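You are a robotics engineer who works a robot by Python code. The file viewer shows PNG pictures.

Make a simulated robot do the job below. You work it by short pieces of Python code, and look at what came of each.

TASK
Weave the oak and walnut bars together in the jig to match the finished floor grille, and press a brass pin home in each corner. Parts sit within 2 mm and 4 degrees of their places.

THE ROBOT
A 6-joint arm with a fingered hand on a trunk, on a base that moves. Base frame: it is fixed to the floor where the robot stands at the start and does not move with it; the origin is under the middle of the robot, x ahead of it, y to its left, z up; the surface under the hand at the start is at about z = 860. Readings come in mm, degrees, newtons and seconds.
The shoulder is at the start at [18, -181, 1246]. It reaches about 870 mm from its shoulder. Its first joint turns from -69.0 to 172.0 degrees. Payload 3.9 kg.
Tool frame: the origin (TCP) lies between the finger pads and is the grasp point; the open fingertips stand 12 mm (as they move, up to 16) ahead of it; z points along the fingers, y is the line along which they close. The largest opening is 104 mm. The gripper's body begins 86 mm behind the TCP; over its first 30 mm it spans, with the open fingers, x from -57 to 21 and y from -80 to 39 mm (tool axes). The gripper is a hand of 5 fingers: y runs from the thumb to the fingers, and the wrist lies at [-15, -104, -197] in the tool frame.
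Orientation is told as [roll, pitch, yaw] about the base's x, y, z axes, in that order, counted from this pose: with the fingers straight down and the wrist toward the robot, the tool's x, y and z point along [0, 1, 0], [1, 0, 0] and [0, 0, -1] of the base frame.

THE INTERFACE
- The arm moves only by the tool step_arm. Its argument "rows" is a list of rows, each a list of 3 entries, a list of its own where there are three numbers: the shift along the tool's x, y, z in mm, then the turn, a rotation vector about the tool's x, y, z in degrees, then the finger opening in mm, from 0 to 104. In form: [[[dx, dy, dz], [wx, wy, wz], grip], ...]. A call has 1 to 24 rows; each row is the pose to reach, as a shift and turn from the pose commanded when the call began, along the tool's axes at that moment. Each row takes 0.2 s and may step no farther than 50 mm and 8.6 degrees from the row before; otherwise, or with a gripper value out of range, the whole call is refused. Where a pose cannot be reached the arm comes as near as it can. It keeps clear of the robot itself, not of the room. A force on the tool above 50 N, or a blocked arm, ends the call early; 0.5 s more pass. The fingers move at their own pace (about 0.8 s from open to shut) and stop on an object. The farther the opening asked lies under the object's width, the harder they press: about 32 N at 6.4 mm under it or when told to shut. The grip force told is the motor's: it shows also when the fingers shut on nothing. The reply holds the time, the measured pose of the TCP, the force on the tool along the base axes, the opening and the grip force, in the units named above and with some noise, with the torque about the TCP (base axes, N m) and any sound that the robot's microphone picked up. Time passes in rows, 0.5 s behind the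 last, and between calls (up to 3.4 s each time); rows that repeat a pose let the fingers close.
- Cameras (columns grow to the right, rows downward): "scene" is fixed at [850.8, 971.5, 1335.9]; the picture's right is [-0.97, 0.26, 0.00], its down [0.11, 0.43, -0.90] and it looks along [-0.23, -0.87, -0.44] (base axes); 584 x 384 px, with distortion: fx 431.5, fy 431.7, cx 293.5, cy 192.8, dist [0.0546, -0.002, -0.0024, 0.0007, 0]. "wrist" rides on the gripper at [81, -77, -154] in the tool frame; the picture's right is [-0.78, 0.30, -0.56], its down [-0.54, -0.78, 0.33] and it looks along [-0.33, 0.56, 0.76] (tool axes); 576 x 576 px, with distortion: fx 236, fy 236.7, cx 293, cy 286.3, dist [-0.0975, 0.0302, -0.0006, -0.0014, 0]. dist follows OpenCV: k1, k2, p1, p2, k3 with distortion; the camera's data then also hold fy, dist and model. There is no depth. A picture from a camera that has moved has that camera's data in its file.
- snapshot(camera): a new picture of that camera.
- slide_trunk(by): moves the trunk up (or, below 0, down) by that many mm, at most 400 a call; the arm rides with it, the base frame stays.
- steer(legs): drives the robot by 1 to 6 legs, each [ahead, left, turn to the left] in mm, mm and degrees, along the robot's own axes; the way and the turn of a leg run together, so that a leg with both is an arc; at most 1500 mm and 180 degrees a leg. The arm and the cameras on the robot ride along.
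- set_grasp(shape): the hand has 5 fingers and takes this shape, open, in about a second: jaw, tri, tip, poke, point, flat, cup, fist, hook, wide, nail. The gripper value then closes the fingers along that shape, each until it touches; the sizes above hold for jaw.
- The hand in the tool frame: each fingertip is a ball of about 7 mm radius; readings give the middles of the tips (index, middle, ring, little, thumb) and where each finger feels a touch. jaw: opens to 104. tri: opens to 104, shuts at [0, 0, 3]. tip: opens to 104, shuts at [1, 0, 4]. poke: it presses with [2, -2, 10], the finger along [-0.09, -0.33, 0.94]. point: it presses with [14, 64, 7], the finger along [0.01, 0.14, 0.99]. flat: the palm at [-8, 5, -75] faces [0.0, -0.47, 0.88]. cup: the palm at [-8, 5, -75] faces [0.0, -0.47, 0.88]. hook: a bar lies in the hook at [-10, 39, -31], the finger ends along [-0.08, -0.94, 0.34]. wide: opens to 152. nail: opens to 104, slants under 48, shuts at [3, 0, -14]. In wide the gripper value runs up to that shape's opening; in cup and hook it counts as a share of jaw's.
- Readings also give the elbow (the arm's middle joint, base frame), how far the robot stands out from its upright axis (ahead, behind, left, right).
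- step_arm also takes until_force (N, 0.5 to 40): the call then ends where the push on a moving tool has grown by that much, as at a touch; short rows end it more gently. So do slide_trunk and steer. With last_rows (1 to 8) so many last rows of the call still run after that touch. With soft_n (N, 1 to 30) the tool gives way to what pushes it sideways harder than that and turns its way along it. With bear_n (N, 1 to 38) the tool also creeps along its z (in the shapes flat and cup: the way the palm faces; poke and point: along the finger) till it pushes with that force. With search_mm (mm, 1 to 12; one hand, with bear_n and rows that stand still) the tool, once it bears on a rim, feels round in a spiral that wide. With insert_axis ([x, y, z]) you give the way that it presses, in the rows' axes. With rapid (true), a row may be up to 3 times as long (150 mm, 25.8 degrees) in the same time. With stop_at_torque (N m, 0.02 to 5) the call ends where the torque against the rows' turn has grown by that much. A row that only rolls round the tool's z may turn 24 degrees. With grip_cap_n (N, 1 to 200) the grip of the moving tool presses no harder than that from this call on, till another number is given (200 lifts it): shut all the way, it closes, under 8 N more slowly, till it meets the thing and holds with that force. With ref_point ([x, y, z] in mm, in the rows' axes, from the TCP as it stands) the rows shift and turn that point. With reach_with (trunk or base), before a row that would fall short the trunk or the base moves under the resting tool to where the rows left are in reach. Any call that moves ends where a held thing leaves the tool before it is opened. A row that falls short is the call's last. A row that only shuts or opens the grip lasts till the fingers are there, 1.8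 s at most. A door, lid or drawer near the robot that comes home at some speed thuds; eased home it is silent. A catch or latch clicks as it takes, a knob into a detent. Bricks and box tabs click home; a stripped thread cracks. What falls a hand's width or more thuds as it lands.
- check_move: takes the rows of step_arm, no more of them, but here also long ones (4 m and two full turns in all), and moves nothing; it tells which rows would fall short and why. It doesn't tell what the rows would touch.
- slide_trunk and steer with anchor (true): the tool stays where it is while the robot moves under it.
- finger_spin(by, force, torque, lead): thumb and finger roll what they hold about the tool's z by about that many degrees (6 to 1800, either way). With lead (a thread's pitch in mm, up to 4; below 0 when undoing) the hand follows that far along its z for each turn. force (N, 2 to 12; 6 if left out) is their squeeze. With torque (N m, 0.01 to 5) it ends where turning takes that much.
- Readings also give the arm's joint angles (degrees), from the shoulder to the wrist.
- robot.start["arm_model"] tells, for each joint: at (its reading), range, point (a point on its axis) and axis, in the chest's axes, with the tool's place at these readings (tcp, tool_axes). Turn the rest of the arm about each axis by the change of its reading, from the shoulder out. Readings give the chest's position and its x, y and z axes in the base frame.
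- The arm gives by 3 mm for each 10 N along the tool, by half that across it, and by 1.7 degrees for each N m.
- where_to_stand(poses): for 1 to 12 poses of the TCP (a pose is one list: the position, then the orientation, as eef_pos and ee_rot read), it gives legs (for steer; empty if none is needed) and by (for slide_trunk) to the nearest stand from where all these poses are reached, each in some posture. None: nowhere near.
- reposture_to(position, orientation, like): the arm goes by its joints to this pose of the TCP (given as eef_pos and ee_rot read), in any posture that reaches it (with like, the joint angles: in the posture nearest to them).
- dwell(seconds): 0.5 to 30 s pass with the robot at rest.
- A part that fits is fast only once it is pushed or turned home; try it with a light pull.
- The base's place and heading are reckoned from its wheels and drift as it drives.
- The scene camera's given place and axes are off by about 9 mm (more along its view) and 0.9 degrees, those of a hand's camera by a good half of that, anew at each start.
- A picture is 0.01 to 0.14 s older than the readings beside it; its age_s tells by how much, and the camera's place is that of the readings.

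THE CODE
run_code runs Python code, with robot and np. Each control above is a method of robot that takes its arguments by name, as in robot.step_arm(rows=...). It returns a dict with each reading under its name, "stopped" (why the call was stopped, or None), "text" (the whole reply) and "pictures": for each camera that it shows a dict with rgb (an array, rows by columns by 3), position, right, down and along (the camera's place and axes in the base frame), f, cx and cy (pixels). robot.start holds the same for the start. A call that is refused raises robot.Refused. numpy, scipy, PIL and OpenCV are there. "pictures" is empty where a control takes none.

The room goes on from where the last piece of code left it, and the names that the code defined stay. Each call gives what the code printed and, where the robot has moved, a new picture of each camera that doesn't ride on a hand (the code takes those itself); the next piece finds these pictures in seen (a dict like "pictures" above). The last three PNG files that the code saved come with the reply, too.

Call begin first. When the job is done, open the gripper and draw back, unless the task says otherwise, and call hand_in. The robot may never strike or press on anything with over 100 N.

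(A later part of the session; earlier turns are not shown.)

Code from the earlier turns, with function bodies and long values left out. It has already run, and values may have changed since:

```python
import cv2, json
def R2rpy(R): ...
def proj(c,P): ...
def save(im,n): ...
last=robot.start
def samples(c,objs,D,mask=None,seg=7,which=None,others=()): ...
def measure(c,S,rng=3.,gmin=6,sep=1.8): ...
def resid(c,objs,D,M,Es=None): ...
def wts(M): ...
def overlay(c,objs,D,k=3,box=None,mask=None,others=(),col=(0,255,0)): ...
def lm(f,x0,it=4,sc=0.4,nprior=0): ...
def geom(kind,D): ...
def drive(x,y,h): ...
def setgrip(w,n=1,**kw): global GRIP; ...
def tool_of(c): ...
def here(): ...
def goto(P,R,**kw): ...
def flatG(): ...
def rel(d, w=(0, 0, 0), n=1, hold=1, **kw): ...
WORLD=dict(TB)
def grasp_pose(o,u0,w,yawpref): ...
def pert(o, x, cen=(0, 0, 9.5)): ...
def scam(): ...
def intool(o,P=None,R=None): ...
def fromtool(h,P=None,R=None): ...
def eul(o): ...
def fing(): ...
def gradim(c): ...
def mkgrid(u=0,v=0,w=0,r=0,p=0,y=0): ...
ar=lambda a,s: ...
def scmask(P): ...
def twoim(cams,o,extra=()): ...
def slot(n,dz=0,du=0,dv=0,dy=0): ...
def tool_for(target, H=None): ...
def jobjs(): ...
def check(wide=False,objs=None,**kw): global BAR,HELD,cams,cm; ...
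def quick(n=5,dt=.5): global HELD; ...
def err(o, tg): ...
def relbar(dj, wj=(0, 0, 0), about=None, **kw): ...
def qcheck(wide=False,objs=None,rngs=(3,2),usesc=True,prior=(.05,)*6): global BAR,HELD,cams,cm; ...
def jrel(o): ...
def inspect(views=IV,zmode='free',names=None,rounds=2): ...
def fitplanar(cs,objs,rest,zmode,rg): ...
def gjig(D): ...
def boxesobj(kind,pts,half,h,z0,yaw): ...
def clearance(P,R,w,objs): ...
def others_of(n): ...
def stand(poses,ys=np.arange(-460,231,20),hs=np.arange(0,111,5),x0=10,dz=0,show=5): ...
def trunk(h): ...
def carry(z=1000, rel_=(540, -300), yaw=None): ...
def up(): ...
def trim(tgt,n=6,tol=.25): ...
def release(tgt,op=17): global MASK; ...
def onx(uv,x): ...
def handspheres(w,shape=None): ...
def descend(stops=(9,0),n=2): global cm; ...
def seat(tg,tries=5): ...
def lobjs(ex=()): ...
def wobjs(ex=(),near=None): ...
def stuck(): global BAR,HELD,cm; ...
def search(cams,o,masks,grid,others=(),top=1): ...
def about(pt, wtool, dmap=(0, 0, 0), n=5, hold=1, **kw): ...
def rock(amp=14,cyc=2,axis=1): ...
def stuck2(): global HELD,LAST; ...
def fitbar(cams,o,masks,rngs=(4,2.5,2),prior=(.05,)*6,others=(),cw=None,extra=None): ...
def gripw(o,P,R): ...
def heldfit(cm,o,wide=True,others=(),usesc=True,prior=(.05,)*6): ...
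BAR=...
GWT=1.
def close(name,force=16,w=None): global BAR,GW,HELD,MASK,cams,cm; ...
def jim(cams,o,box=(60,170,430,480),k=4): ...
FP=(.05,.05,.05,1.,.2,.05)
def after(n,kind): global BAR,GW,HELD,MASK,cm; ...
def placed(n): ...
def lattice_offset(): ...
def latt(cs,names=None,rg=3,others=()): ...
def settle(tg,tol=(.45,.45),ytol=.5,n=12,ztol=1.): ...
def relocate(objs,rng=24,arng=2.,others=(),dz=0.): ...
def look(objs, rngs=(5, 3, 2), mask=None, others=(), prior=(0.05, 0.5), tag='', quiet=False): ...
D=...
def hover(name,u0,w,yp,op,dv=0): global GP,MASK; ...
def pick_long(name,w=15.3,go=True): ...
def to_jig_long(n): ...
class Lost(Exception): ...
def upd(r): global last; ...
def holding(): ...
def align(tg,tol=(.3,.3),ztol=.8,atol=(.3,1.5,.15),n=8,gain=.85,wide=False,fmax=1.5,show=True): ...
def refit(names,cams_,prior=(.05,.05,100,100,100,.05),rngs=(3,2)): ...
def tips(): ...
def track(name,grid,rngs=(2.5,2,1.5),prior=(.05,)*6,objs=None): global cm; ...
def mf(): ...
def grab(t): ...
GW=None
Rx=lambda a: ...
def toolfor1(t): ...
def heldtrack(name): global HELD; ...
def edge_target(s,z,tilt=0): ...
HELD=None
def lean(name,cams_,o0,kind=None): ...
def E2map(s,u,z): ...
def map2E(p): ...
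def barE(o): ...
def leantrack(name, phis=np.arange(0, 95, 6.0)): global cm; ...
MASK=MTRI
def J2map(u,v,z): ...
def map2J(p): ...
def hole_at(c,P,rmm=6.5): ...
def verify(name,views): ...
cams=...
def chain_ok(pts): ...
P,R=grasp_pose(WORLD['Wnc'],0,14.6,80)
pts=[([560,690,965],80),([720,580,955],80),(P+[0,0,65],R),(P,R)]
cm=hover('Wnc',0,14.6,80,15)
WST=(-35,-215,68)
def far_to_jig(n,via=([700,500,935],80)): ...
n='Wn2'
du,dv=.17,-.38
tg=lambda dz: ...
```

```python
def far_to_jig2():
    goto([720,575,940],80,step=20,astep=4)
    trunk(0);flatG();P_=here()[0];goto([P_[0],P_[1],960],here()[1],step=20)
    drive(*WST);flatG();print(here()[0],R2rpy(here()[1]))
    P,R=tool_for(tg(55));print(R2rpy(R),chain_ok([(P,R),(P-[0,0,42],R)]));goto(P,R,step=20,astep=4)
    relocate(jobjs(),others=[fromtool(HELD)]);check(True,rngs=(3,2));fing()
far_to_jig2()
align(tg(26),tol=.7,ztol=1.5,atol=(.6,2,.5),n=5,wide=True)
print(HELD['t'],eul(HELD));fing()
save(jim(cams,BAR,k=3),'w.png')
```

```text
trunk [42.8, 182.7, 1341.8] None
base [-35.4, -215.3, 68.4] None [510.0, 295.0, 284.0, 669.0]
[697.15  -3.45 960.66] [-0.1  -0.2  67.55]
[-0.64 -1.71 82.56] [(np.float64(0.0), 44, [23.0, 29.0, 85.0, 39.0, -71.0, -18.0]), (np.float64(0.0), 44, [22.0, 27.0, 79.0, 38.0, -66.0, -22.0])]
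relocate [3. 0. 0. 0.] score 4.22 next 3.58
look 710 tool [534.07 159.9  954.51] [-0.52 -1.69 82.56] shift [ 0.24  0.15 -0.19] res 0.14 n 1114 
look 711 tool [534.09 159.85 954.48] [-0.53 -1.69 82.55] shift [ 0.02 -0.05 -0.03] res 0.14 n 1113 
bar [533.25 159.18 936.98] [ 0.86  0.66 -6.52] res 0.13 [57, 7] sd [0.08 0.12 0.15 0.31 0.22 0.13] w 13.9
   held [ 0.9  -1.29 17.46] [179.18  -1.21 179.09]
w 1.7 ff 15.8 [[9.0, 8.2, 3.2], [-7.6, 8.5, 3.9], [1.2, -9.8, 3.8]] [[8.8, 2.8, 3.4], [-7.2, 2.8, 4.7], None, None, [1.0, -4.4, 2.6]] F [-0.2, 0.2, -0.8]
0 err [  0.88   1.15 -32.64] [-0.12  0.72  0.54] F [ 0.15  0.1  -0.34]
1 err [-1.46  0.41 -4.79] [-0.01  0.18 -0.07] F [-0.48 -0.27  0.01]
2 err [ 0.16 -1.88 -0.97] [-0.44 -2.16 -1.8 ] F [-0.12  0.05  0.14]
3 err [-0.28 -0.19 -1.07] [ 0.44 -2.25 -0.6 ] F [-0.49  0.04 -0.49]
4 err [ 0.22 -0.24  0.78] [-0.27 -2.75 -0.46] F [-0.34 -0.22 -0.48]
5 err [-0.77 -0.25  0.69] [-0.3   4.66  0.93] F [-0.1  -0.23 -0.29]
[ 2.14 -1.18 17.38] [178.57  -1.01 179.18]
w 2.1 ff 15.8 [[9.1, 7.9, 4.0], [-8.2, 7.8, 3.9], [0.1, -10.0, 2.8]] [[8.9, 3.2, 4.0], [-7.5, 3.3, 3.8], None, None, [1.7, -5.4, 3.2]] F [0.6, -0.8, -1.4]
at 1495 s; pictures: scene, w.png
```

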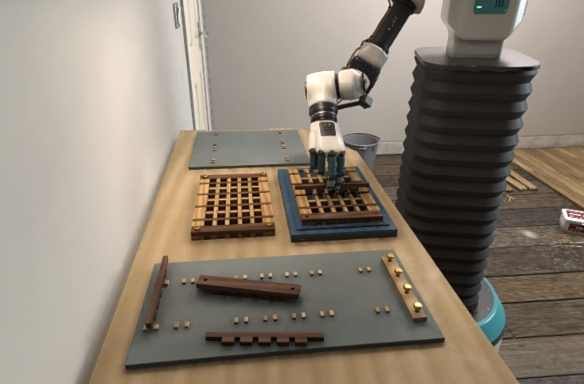

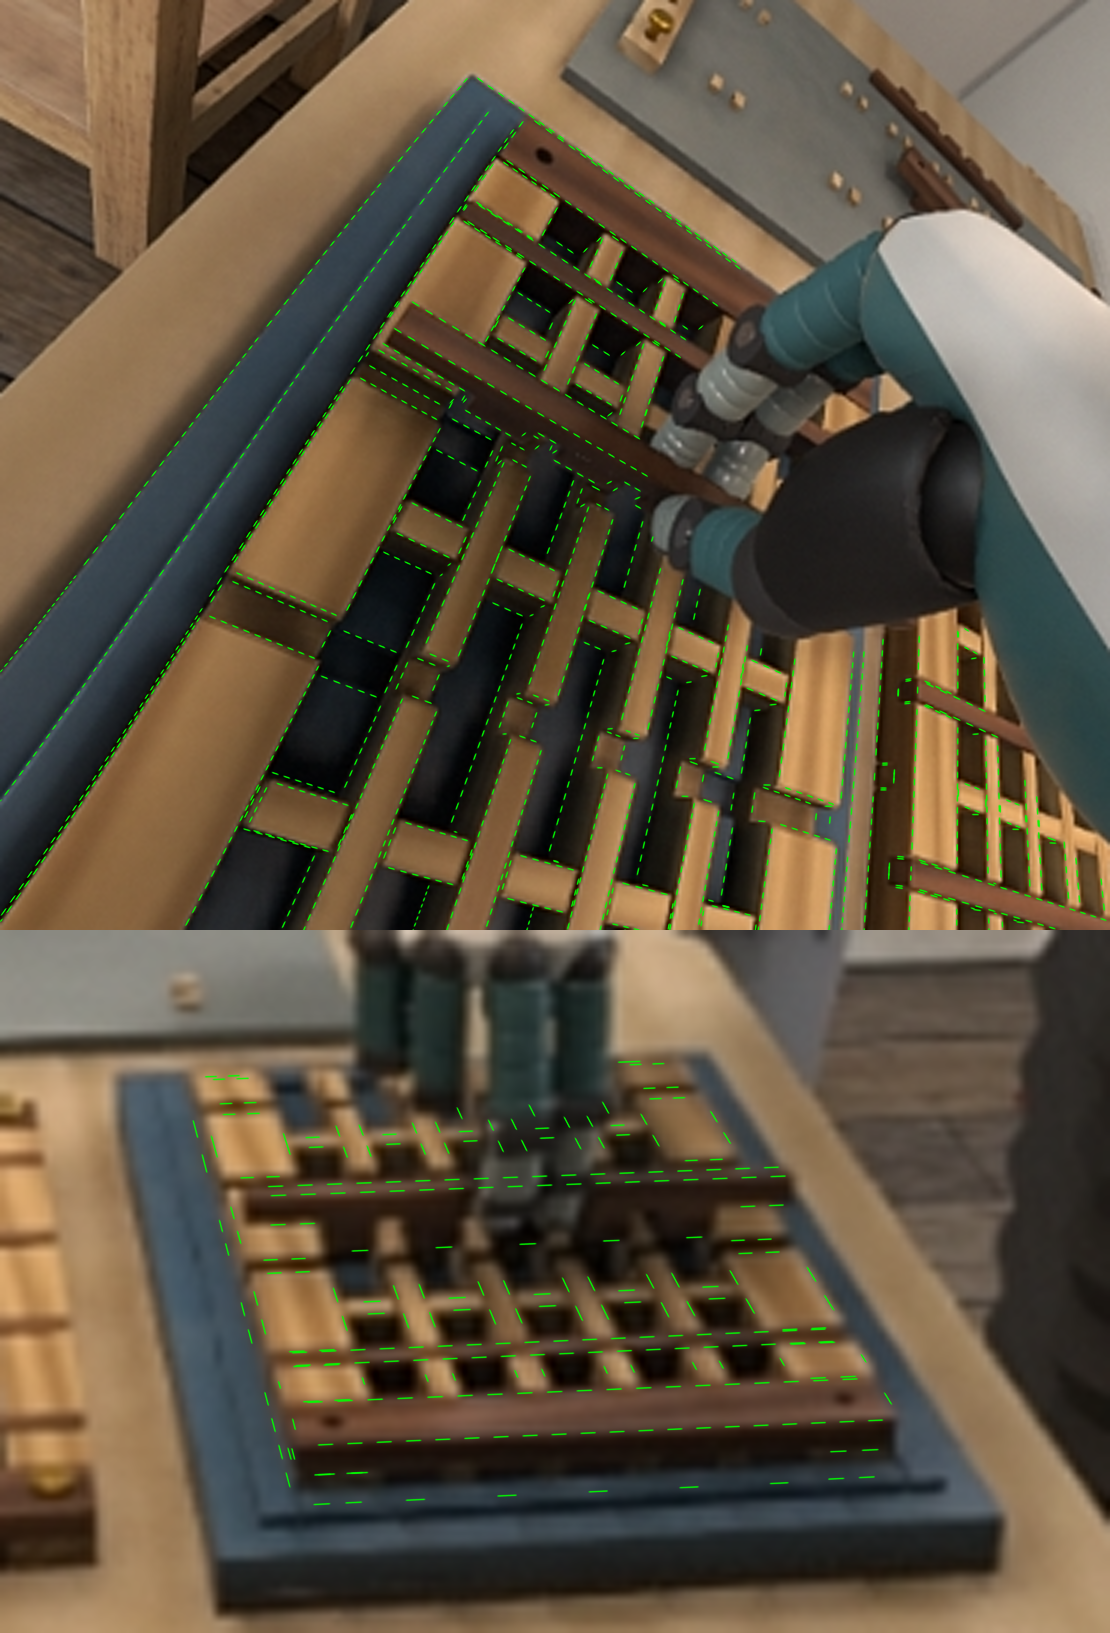

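```python
print(FP,GWT,R2rpy(here()[1]))
def qc(roll=None):
    # held-bar fit with its roll in the grip held at a known value
    global HELD,cams,cm,BAR
    if not holding(): raise Lost('no touch')
    o=fromtool(HELD);cm=look(jobjs(),others=[o],quiet=True,rngs=(3,2));P,R=tool_of(cm);o=fromtool(HELD)
    if roll is not None:
        y=R.T@o['R'][:,1];a=np.degrees(np.arctan2(y[2]*np.sign(y[1]),abs(y[1])))
        for s_ in(1,-1):
            q=pert(o,np.array([0,0,0,s_*(a-roll),0,0]),cen=(0,0,GW));y=R.T@q['R'][:,1]
            if abs(np.degrees(np.arctan2(y[2]*np.sign(y[1]),abs(y[1])))-roll)<.05: o=q;break
    o=pert(o,np.array([0,0,gripw(o,P,R)-GW,0,0,0]))
    cams=[cm,scam()];ms=[MASK,scmask((P,R))]
    o,g,s=search(cams,o,ms,mkgrid(ar(2,.7),ar(1.6,.4),0,0,ar(3,.75),ar(4,.4)))
    BAR,x,e,n_,sd=fitbar(cams,o,ms,(2,1.5,1.2),(.05,.05,.05,3,.1,.05),cw=[1,.7],extra=lambda q:np.array([GWT*(gripw(q,P,R)-GW)]))
    HELD=intool(BAR);return e
def hroll():
    y=HELD['R'][:,1];return np.degrees(np.arctan2(y[2]*np.sign(y[1]),abs(y[1])))
print(hroll());ROLL=hroll()
def settle2(tg,tol=(.4,.4),ytol=.35,ptol=1.5,n=12,ztol=1.,tilt=True):
    for k in range(n+1):
        e=qc(ROLL);d,w=err(BAR,tg);F=mf();print(k,'err',d,w,'F',F,'res %.2f'%e,'held',HELD['t'][:2],eul(HELD)[1:])
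        if (np.abs(d[:2])<tol).all() and abs(w[2])<ytol and abs(w[0])<ptol and abs(w[1])<2 and abs(d[2])<ztol and np.hypot(*F[:2])<1.0 and F[2]<1: return True
        if k<n: relbar(d*.75,[np.clip(w[0]*.6,-1,1) if abs(w[0])>ptol*.6 else 0,np.clip(w[1]*.8,-3,3) if abs(w[1])>1 else 0,np.clip(w[2]*.6,-1.5,1.5) if abs(w[2])>ytol*.7 else 0])
    return False
settle2(tg(24),tol=(.6,.6),ytol=.5,n=6,ztol=1.5)
print(R2rpy(here()[1]));save(jim(cams,BAR,k=3),'w.png')
```

```text
(0.05, 0.05, 0.05, 1.0, 0.2, 0.05) 1.0 [-0.58 -6.1  80.53]
1.4285238034686554
0 err [-0.76 -0.26 -1.29] [-0.3   4.66  0.94] F [ 0.06  0.1  -0.09] res 0.12 held [ 2.1  -1.15] [ -1.  179.2]
1 err [ 0.45 -0.18 -0.8 ] [-0.17  1.59  0.16] F [ 0.32  0.22 -0.28] res 0.18 held [ 2.26 -1.31] [ -1.18 179.07]
[-0.96 -3.07 81.21]
at 1497 s; pictures: scene, w.png
```

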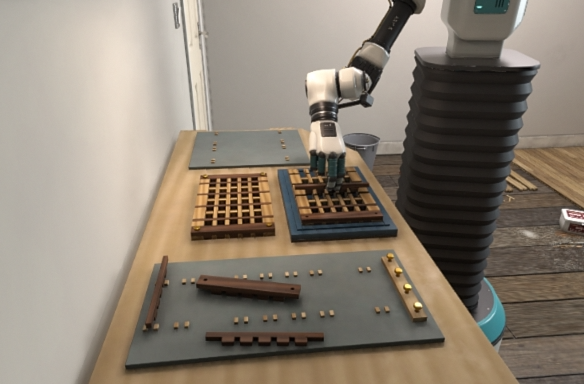

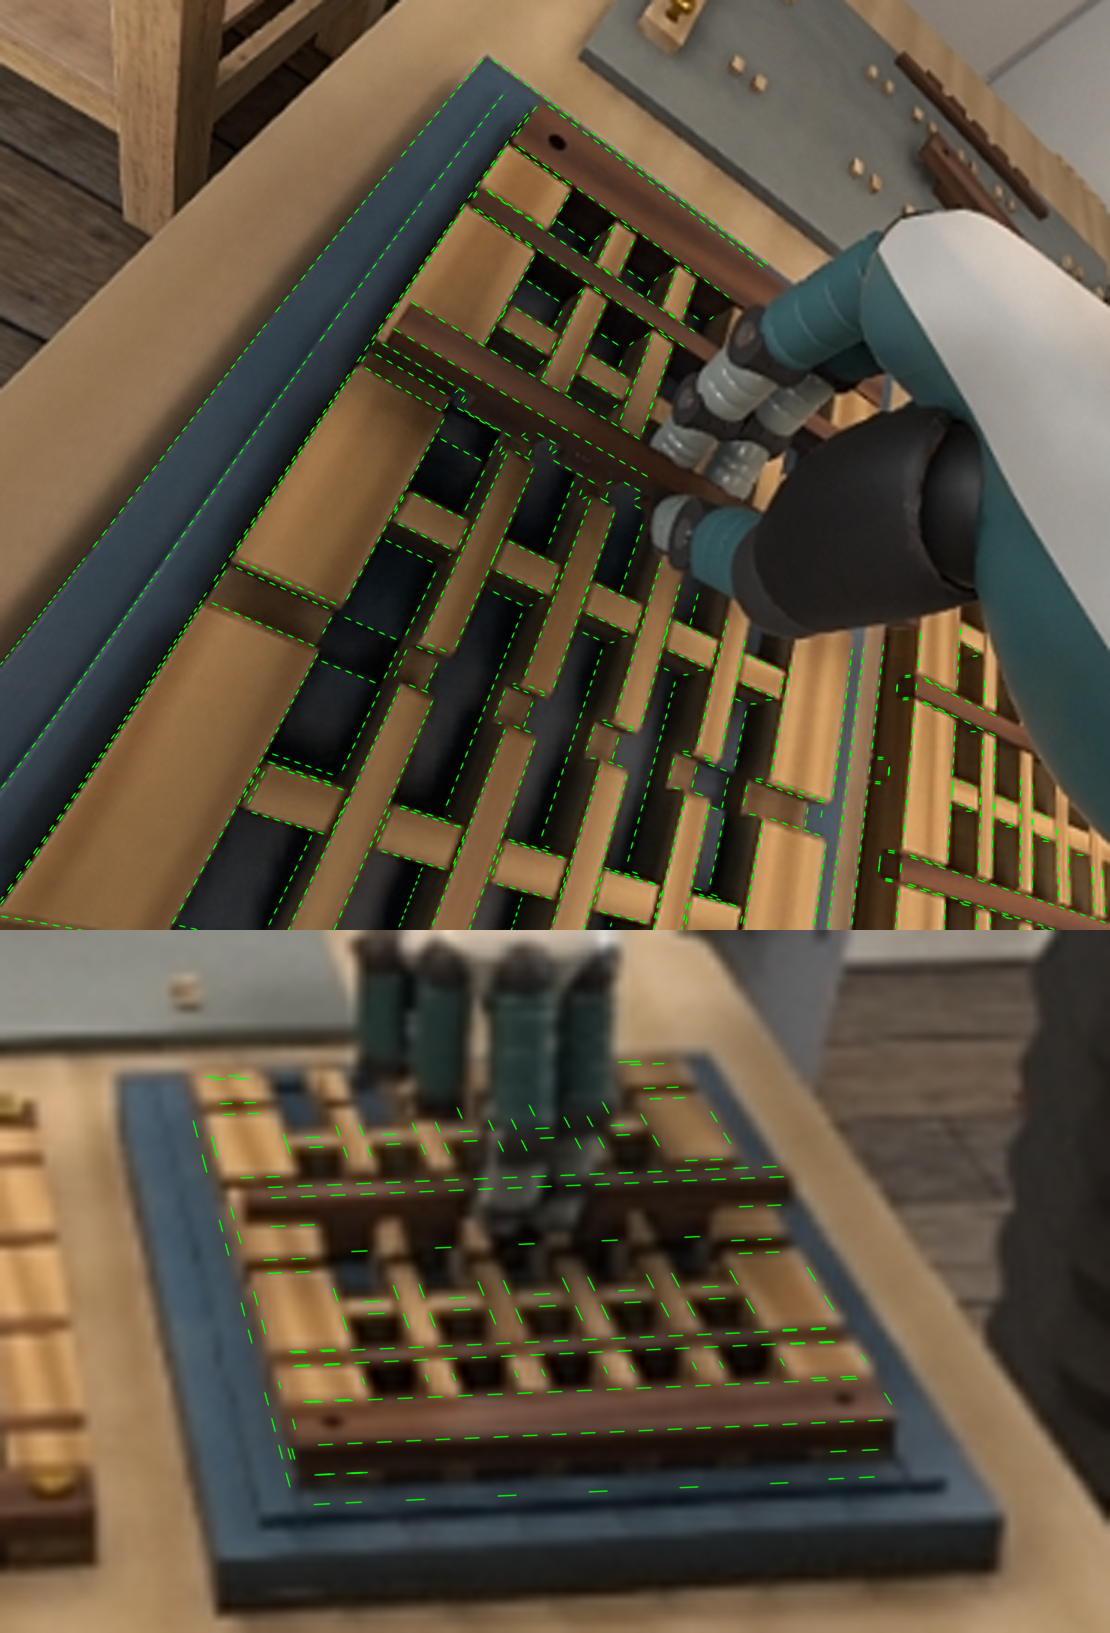

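```python
d,w=err(BAR,tg(15));relbar([d[0]*.7,d[1]*.7,d[2]],[0,w[1]*.7,0],until_force=2,n=6);print(last['stopped'],last['force'])
ok=settle2(tg(14.5),n=14);print(ok);fing()
c2=dict(cm,rgb=np.clip(255*(cm['rgb']/255.)**.6,0,255).astype(np.uint8))
save(overlay(c2,[BAR]+jobjs(),D,9,(170,255,300,355),MASK),'w.png')
```

```text
None [-0.3, 0.3, -0.1]
0 err [-0.14  2.26  0.42] [-2.28  0.54 -0.61] F [-0.54 -0.47 -0.37] res 0.11 held [ 1.1  -1.11] [ -3.03 178.4 ]
1 err [ 0.12 -0.26  0.58] [1.8  0.36 1.4 ] F [-0.31  0.31  0.39] res 0.16 held [ 1.84 -1.27] [  0.18 179.88]
2 err [ 0.35 -0.02  0.3 ] [1.95 0.43 1.63] F [ 0.1   0.   -0.26] res 0.15 held [ 1.26 -1.24] [   1.2  -179.16]
3 err [-0.42 -2.18  0.37] [1.29 0.46 1.55] F [-0.49  0.19 -0.35] res 0.14 held [ 3.08 -1.09] [   1.66 -178.3 ]
4 err [ 0.04  0.07 -0.74] [-2.62  0.49 -0.66] F [-0.2  -0.44 -0.26] res 0.10 held [ 2.94 -1.09] [  -1.73 -179.43]
5 err [-0.54 -1.91  0.42] [1.9  0.33 1.77] F [-0.71 -0.21 -0.11] res 0.13 held [ 4.54 -1.1 ] [   1.91 -177.63]
6 err [-0.09 -1.16  0.07] [-2.84  0.42 -0.91] F [ 0.11 -0.31 -0.44] res 0.14 held [ 5.58 -1.03] [  -1.8  -179.26]
7 err [0.06 0.   0.31] [-2.39  0.71 -1.41] F [ 0.2   0.34 -0.2 ] res 0.09 held [ 5.14 -1.11] [  -2.35 -179.77]
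8 err [ 0.11  0.24 -1.06] [ 0.76  0.61 -0.38] F [ 0.18  0.48 -0.11] res 0.11 held [ 4.61 -1.35] [  -0.12 -179.81]
9 err [ 0.32  0.2  -0.1 ] [ 0.59  0.61 -0.45] F [-0.12  0.13  0.26] res 0.12 held [ 4.83 -1.37] [  -0.3  -179.87]
10 err [-0.46  0.33  0.14] [2.36 0.55 0.61] F [-0.09 -0.38 -0.24] res 0.12 held [ 4.57 -1.23] [   1.56 -179.38]
11 err [-0.11 -0.07 -0.06] [-2.54  0.6  -1.06] F [-0.04 -0.44 -0.08] res 0.14 held [ 5.45 -1.33] [ -2.46 179.31]
12 err [0.08 0.23 0.15] [1.56 0.42 0.59] F [0.04 0.4  0.06] res 0.15 held [ 4.68 -1.39] [   0.75 -179.58]
13 err [ 0.1  -1.89  0.43] [2.02 0.49 0.96] F [-0.11  0.3   0.07] res 0.16 held [ 6.08 -1.34] [   1.77 -179.22]
14 err [0.55 0.08 0.11] [-2.84  0.56 -1.09] F [ 0.05 -0.09 -0.05] res 0.15 held [ 5.88 -1.42] [ -2.06 179.36]
False
w 2.4 ff 15.8 [[7.8, 6.7, 4.9], [-8.8, 8.0, 4.7], [0.1, -9.6, 3.0]] [[7.9, 2.9, 4.4], [-9.7, 3.7, 3.6], None, None, [0.3, -4.8, 3.3]] F [-0.8, -1.1, 0.1]
at 1514 s; pictures: scene, w.png
```

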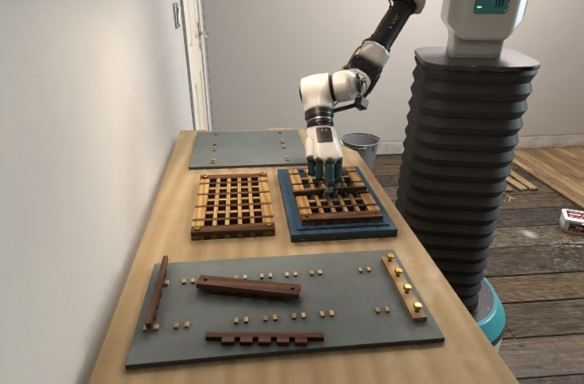

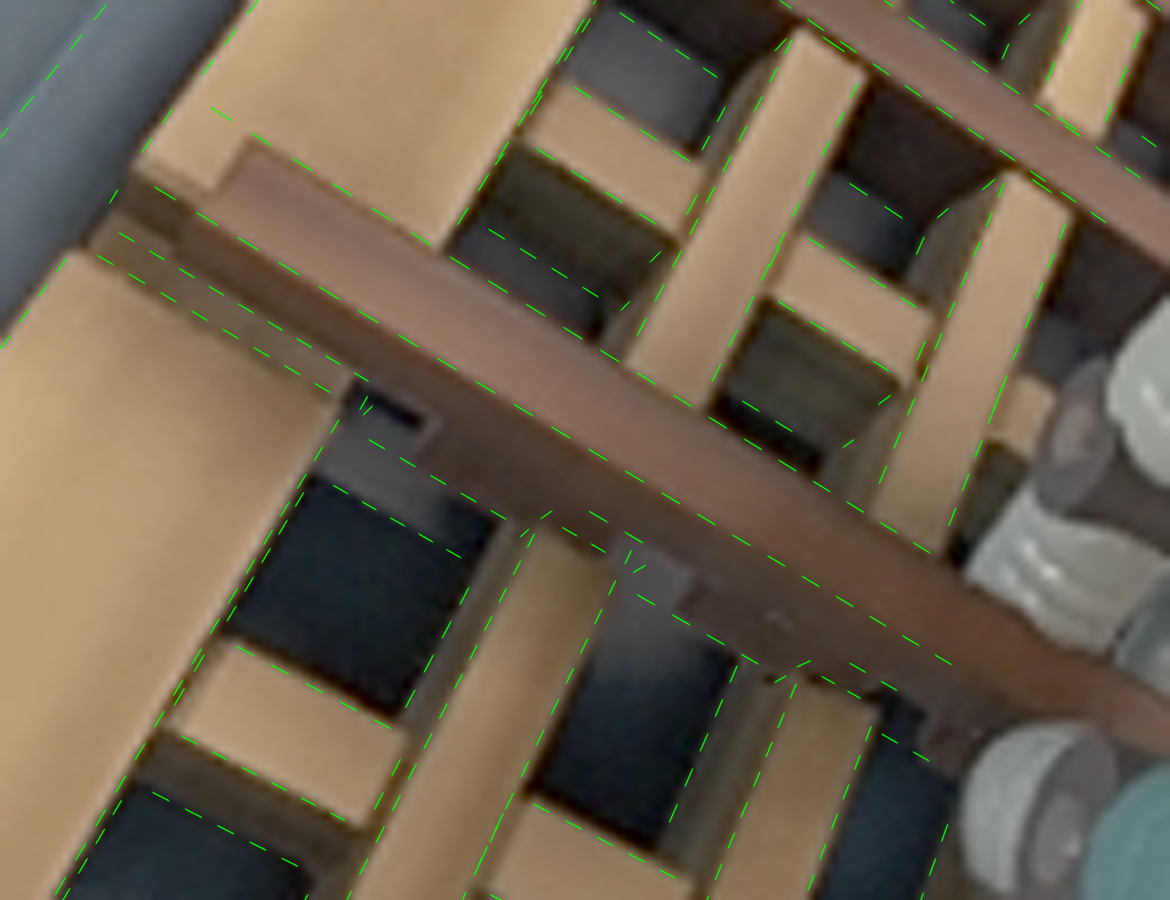

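```python
E=geom('Wn',D)[0];Ew=E@BAR['R'].T+BAR['t'];uv=proj(cm,Ew)
S=samples(cm,[BAR],D,MASK,seg=4)
for i in range(len(E)):
    if np.abs(E[i,:,0]).min()>84: print(i,E[i].round(1).tolist(),uv[i].round(1).tolist(),(S[:,1]==i).sum())
```

```text
21 [[85.0, -3.9, 9.5], [85.0, -3.9, 19.0]] [[351.4, 377.8], [359.4, 377.1]] 0
22 [[85.0, -3.9, 19.0], [-85.0, -3.9, 19.0]] [[359.4, 377.1], [183.8, 273.5]] 22
23 [[-85.0, -3.9, 19.0], [-85.0, -3.9, 9.5]] [[183.8, 273.5], [180.5, 279.0]] 1
45 [[85.0, 3.9, 9.5], [85.0, 3.9, 19.0]] [[352.6, 369.8], [360.4, 368.8]] 0
46 [[85.0, 3.9, 19.0], [-85.0, 3.9, 19.0]] [[360.4, 368.8], [190.0, 264.6]] 20
47 [[-85.0, 3.9, 19.0], [-85.0, 3.9, 9.5]] [[190.0, 264.6], [186.6, 270.4]] 0
48 [[-85.0, -3.9, 9.5], [-85.0, 3.9, 9.5]] [[180.5, 279.0], [186.6, 270.4]] 0
69 [[85.0, -3.9, 9.5], [85.0, 3.9, 9.5]] [[351.4, 377.8], [352.6, 369.8]] 0
70 [[85.0, -3.9, 19.0], [85.0, 3.9, 19.0]] [[359.4, 377.1], [360.4, 368.8]] 0
71 [[-85.0, -3.9, 19.0], [-85.0, 3.9, 19.0]] [[183.8, 273.5], [190.0, 264.6]] 2
at 1514 s; pictures: none, as the robot has not moved
```

```python
def bar_end(c,o,show=False):
    # the visible end of a held walnut bar: first strong step along its top face, walking outward
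    s=1 if (c['position']-o['t'])@o['R'][:,0]>0 else -1
    us=np.arange(68,97,.2)*s;pts=np.stack([np.c_[us,0*us+v,0*us+19.03] for v in(-1.5,0,1.5)])@o['R'].T+o['t']
    uv=proj(c,pts).astype(np.float32);I=cv2.remap(cv2.GaussianBlur(c['rgb'].astype(np.float32),(0,0),.5),uv[...,0],uv[...,1],cv2.INTER_CUBIC).mean(0)
    g=np.linalg.norm(I[4:]-I[:-4],axis=1);thr=max(9,.3*g.max())
    for j in range(1,len(g)-1):
        if g[j]>thr and g[j]>=g[j-1] and g[j]>g[j+1]: break
    f=np.clip(.5*(g[j-1]-g[j+1])/min(g[j-1]-2*g[j]+g[j+1],-1e-6),-1,1);ue=us[j+2]+f*.2*s
    if show: print('end',ue,g[j],g.max())
    P=o['t']+o['R']@[ue,0,19.03];q=proj(c,P);t=proj(c,P+o['R'][:,1])-q;t/=np.linalg.norm(t)
    return s,ue,q,np.array([-t[1],t[0]])
def scene_edges(sc,o,mask):
    S=samples(sc,[o],D,mask,seg=5);E=geom(o['kind'],D)[0];e=E[S[:,1].astype(int)];side=np.sign((sc['position']-o['t'])@o['R'][:,1])
    lng=np.abs(e[:,0,0]-e[:,1,0])>15
    keep=lng&(((e[:,0,2]>18)&(np.sign(e[:,0,1])==-side))|((np.abs(e[:,0,2]-9.5)<.5)&(np.sign(e[:,0,1])==side)))
    return measure(sc,S[keep],1.5,6,0)
def qc(roll=None,show=False):
    global HELD,cams,cm,BAR
    if not holding(): raise Lost('no touch')
    o=fromtool(HELD);cm=look(jobjs(),others=[o],quiet=True,rngs=(3,2));P,R=tool_of(cm);o=fromtool(HELD)
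    if roll is not None:
        y=R.T@o['R'][:,1];a=np.degrees(np.arctan2(y[2]*np.sign(y[1]),abs(y[1])))
        for s_ in(1,-1):
            q=pert(o,np.array([0,0,0,s_*(a-roll),0,0]),cen=(0,0,GW));y=R.T@q['R'][:,1]
            if abs(np.degrees(np.arctan2(y[2]*np.sign(y[1]),abs(y[1])))-roll)<.05: o=q;break
    o=pert(o,np.array([0,0,gripw(o,P,R)-GW,0,0,0]))
    sc=scam();cams=[cm,sc];ms=[MASK,scmask((P,R))]
    s,ue,_,_=bar_end(cm,o,show);o=pert(o,np.array([ue-85*s,0,0,0,0,0]))
    o,g,_=search(cams,o,ms,mkgrid(0,ar(1.2,.4),0,0,ar(3,.5),ar(4,.33)))
    for rg in (2,1.5,1.2):
        s,ue,q,nn=bar_end(cm,o,show);M1=measure(cm,samples(cm,[o],D,MASK,seg=5),rg);M2=scene_edges(sc,o,ms[1]);w1,w2=wts(M1),wts(M2)
        pr=np.array((.05,.05,.05,3,.1,.05))
        def f(x):
            p=pert(o,x);return np.concatenate([resid(cm,[p],D,M1)*w1,resid(sc,[p],D,M2)*w2,x*pr*(rg==2)+x*pr*[1,1,1,1,0,0]*(rg!=2),[GWT*(gripw(p,P,R)-GW),3*(proj(cm,p['t']+p['R']@[85*s,0,19.03])-q)@nn]])
        x,r,A=lm(f,np.zeros(6),2,.25,8);o=pert(o,x)
    BAR=o;HELD=intool(BAR)
    if show: print(len(M1['k']),len(M2['k']),'scene res',resid(sc,[o],D,M2).round(2),'sd',.2*np.sqrt(np.diag(np.linalg.inv(A))))
    return float(np.median(np.abs(r[:-8])))
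for k in range(4):
    e=qc(ROLL,k==0);print(err(BAR,tg(14.5)),e,HELD['t'],eul(HELD))
c2=dict(cm,rgb=np.clip(255*(cm['rgb']/255.)**.6,0,255).astype(np.uint8))
save(overlay(c2,[BAR],D,9,(170,255,300,355),MASK),'w.png')
save(overlay(cams[1],[BAR],D,10,(285,170,385,205)),'s.png')
```

```text
end -79.56091448143141 66.6672 131.20007
end -84.95789464935685 67.82173 135.55417
end -84.96504070982361 66.95401 129.76665
end -84.98300989717269 65.756195 130.43008
55 10 scene res [ 0.15 -0.48 -0.99  0.11 -1.51 -1.63  0.04 -0.03  0.17  0.05] sd [0.05 0.13 0.14 0.07 0.17 0.12]
(array([0.38, 5.55, 0.37]), array([-2.85,  0.58, -1.15])) 0.16455473017308217 [ 0.46 -1.29 17.64] [178.59  -2.07 179.3 ]
(array([0.4 , 5.55, 0.4 ]), array([-2.94,  0.58, -1.17])) 0.17379405923455182 [ 0.5  -1.32 17.66] [178.59  -2.16 179.28]
(array([0.36, 5.53, 0.41]), array([-2.96,  0.58, -1.21])) 0.16847154983199042 [ 0.5  -1.27 17.67] [178.59  -2.18 179.24]
(array([0.39, 5.57, 0.37]), array([-2.83,  0.57, -1.14])) 0.17714901867109428 [ 0.45 -1.3  17.64] [178.58  -2.05 179.31]
at 1516 s; pictures: scene, w.png, s.png
```

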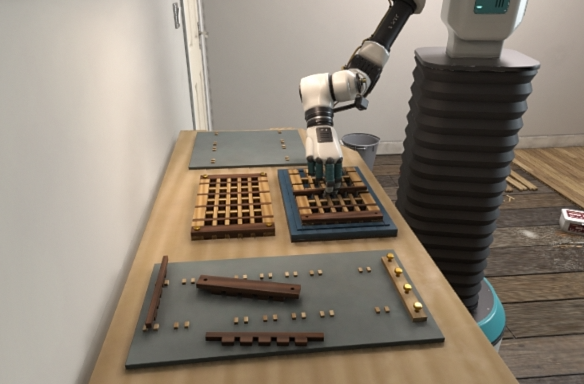

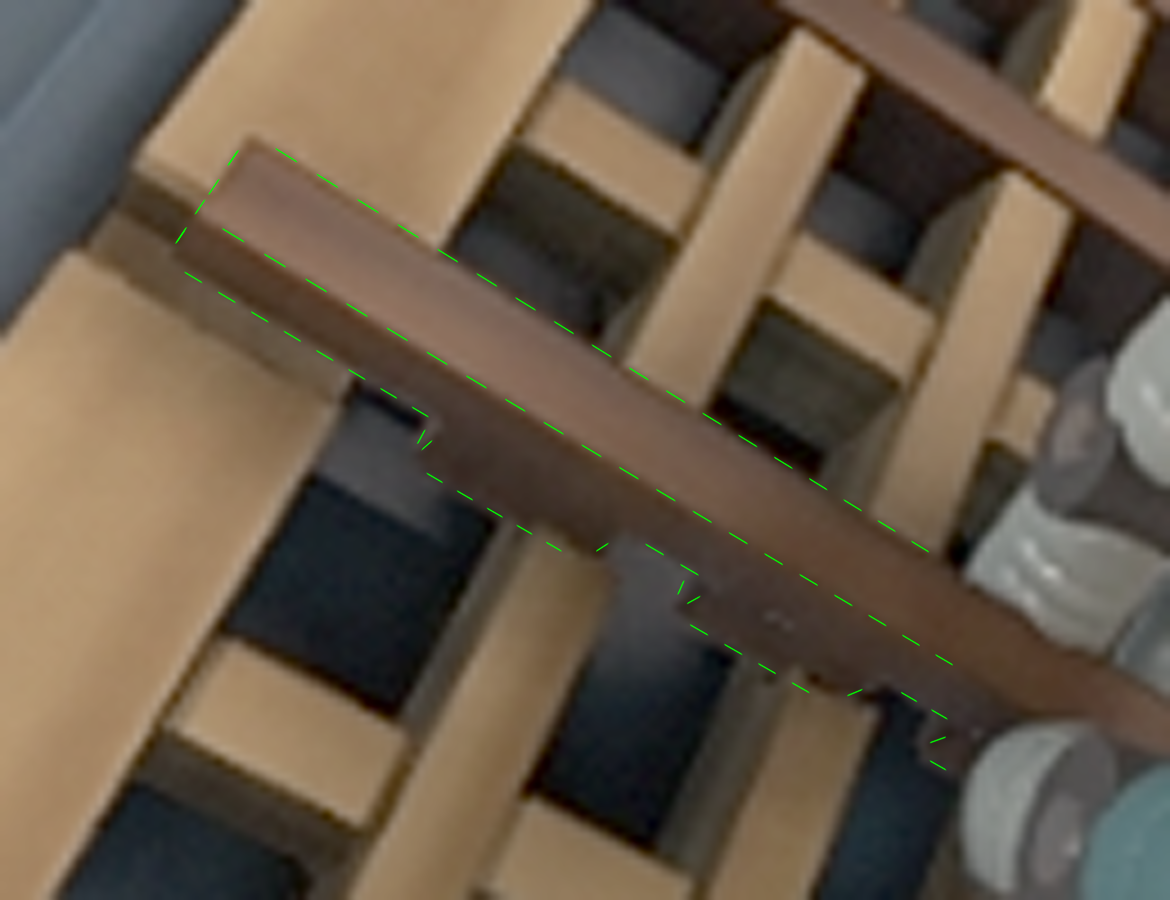

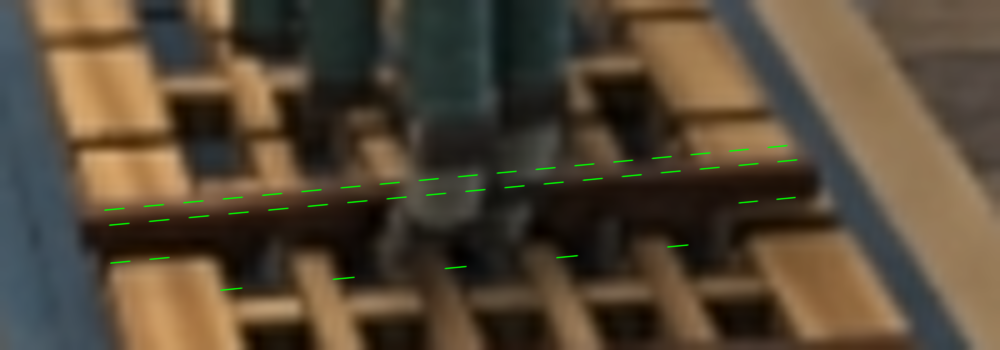

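```python
def scene_front(sc,o):
    side=np.sign((sc['position']-o['t'])@o['R'][:,1]);b=(D['bw'] if o['kind'][1]=='w' else D['bn'])/2
    us=np.array([-78,-70,-52,-44,-36,36,44,52,70,78.]);L=np.c_[us,0*us+side*b,0*us+19.03]
    ds=np.arange(-4,4.01,.25);F=cv2.GaussianBlur(sc['rgb'].astype(np.float32),(0,0),.4).sum(2);out=[]
    for l in L:
        uv=proj(sc,(l+np.c_[np.linspace(-4,4,5),np.zeros((5,2))])@o['R'].T+o['t'])
        X=(uv[:,None]+np.c_[0*ds,ds][None]).astype(np.float32);I=cv2.remap(F,X[...,0],X[...,1],cv2.INTER_CUBIC).mean(0)
        # the last place, going down, where the light top turns into the dark side
        j0=np.argmin(I[12:])+12;lo=I[j0];j=j0
        while j>0 and I[j]<lo+70: j-=1
        if j==0: out.append(np.nan);continue
        out.append(uv[2,1]+ds[j]+.25*(I[j]-lo-70)/(I[j]-I[j+1]))
    out=np.array(out);ok=np.isfinite(out);return L[ok],out[ok]
def qc(roll=None,show=False):
    global HELD,cams,cm,BAR
    if not holding(): raise Lost('no touch')
    o=fromtool(HELD);cm=look(jobjs(),others=[o],quiet=True,rngs=(3,2));P,R=tool_of(cm);o=fromtool(HELD)
    if roll is not None:
        y=R.T@o['R'][:,1];a=np.degrees(np.arctan2(y[2]*np.sign(y[1]),abs(y[1])))
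        for s_ in(1,-1):
            q=pert(o,np.array([0,0,0,s_*(a-roll),0,0]),cen=(0,0,GW));y=R.T@q['R'][:,1]
            if abs(np.degrees(np.arctan2(y[2]*np.sign(y[1]),abs(y[1])))-roll)<.05: o=q;break
    o=pert(o,np.array([0,0,gripw(o,P,R)-GW,0,0,0]))
    sc=scam();cams=[cm,sc]
    s,ue,_,_=bar_end(cm,o,show);o=pert(o,np.array([ue-85*s,0,0,0,0,0]))
    o,g,_=search([cm],o,[MASK],mkgrid(0,ar(1.2,.4),0,0,0,ar(5,.25)))
    for rg in (2,1.5,1.2):
        s,ue,q,nn=bar_end(cm,o,show);M1=measure(cm,samples(cm,[o],D,MASK,seg=5),rg);L,ys=scene_front(sc,o);w1=wts(M1)
        pr=np.array((.05,.05,.05,3,.03,.03))
        def rs(p):
            r=proj(sc,L@p['R'].T+p['t'])[:,1]-ys;return r-r.mean()
        def f(x):
            p=pert(o,x);return np.concatenate([resid(cm,[p],D,M1)*w1,x*pr,[GWT*(gripw(p,P,R)-GW),3*(proj(cm,p['t']+p['R']@[85*s,0,19.03])-q)@nn],rs(p)*1.2])
        x,r,A=lm(f,np.zeros(6),3,.25,8+len(L));o=pert(o,x)
    BAR=o;HELD=intool(BAR)
    if show: print(len(M1['k']),'scene res',rs(o).round(2),'mean',(proj(sc,L@o['R'].T+o['t'])[:,1]-ys).mean(),'sd',.2*np.sqrt(np.diag(np.linalg.inv(A))))
    return float(np.median(np.abs(r[:-8-len(L)])))
for k in range(4):
    e=qc(ROLL,k in(0,3));print(err(BAR,tg(14.5)),e,HELD['t'],eul(HELD))
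c2=dict(cm,rgb=np.clip(255*(cm['rgb']/255.)**.6,0,255).astype(np.uint8))
save(overlay(c2,[BAR],D,9,(170,255,300,355),MASK),'w.png')
save(overlay(cams[1],[BAR],D,10,(285,170,385,205)),'s.png')
```

```text
end -84.99912139168033 66.922485 127.713905
end -85.02980189397955 66.577675 131.5582
end -84.95748426392699 64.905556 126.30206
end -84.99564863927687 65.50266 129.18
55 scene res [-0.37 -0.19  0.19  0.28  0.31  0.13 -0.02 -0.24 -0.09 -0.01] mean -0.28335030759316454 sd [0.04 0.11 0.18 0.07 0.11 0.07]
(array([0.59, 5.74, 0.23]), array([-2.12,  0.57, -0.64])) 0.16196352736218667 [ 0.22 -1.5  17.48] [178.58  -1.33 179.79]
(array([0.61, 5.73, 0.23]), array([-2.15,  0.58, -0.65])) 0.1605331757183059 [ 0.22 -1.51 17.48] [178.59  -1.36 179.77]
(array([0.6 , 5.73, 0.23]), array([-2.14,  0.59, -0.65])) 0.16909495328522123 [ 0.23 -1.5  17.48] [178.59  -1.35 179.77]
end -84.9921155199411 69.84862 135.10756
end -85.00339689734416 69.67048 135.68779
end -84.9940861477519 59.85649 132.82962
end -84.99048229027564 59.85649 133.53629
54 scene res [-0.19 -0.2   0.11  0.2   0.28  0.13 -0.07 -0.25 -0.1   0.08] mean -0.32704781654361736 sd [0.04 0.1  0.18 0.07 0.11 0.07]
(array([0.61, 5.8 , 0.24]), array([-1.78,  0.58, -0.69])) 0.14221259432867459 [ 0.12 -1.51 17.48] [178.59  -0.99 179.72]
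at 1518 s; pictures: scene, w.png, s.png
```

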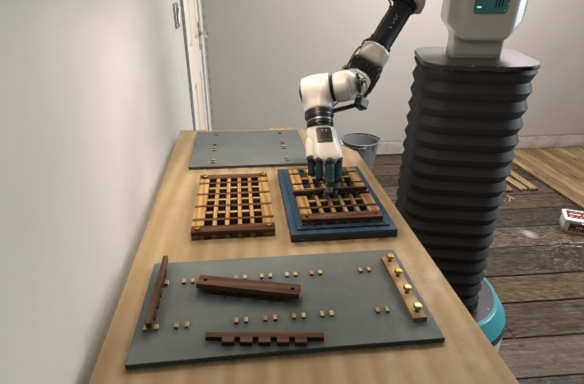

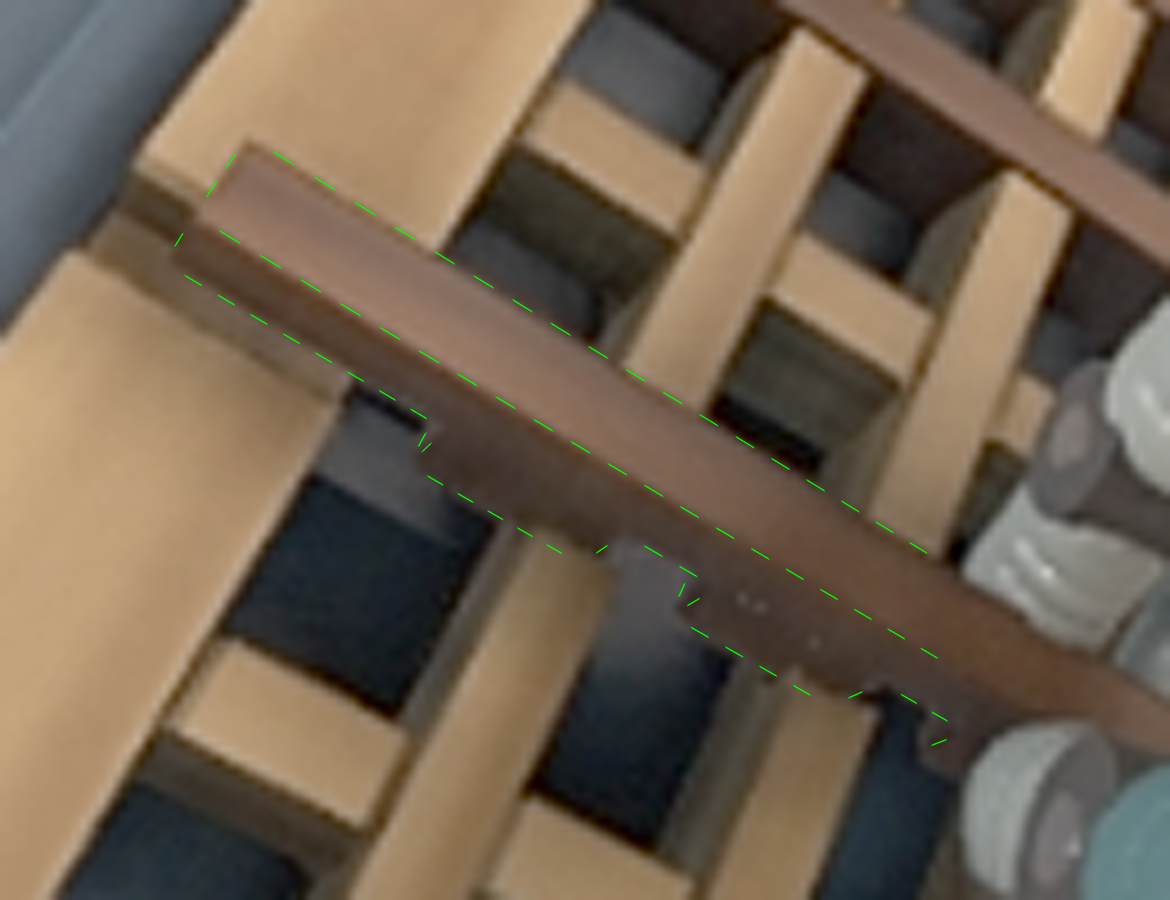

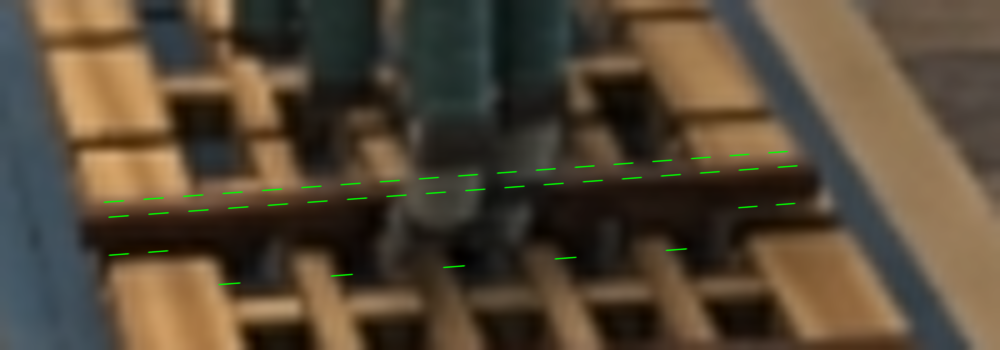

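```python
ok=settle2(tg(14.5),n=14,ptol=1.);print(ok);fing()
c2=dict(cm,rgb=np.clip(255*(cm['rgb']/255.)**.6,0,255).astype(np.uint8))
save(overlay(c2,[BAR],D,9,(170,255,300,355),MASK),'w0.png')
if ok:
    setgrip(18,2);cams=after(n,'Wn')
save(jim(cams,BAR,k=3),'w.png')
```

```text
0 err [0.5  5.8  0.26] [-1.62  0.59 -0.77] F [0.28 0.33 0.26] res 0.13 held [ 0.1  -1.44] [ -0.83 179.64]
1 err [ 0.86  2.08 -0.07] [-0.13  0.41 -0.38] F [-0.03  0.39  0.2 ] res 0.13 held [-0.15 -1.51] [ -0.2  179.96]
2 err [ 0.26 -0.32 -0.06] [-0.31  0.37 -0.1 ] F [ 0.02  0.21 -0.28] res 0.16 held [ 0.54 -1.73] [ -0.31 179.78]
True
w 1.8 ff 15.6 [[7.8, 6.7, 4.9], [-8.8, 8.0, 4.7], [0.1, -9.6, 3.0]] [[7.5, 3.0, 4.1], [-8.5, 2.6, 3.4], None, None, [0.0, -4.9, 3.2]] F [-1.2, -0.2, 0.8]
after (array([-1.26,  0.49,  1.68]), array([-1.32,  1.09, -0.44])) 0.14512083298806688 [33, 3]
at 1523 s; pictures: scene, w0.png, w.png
```

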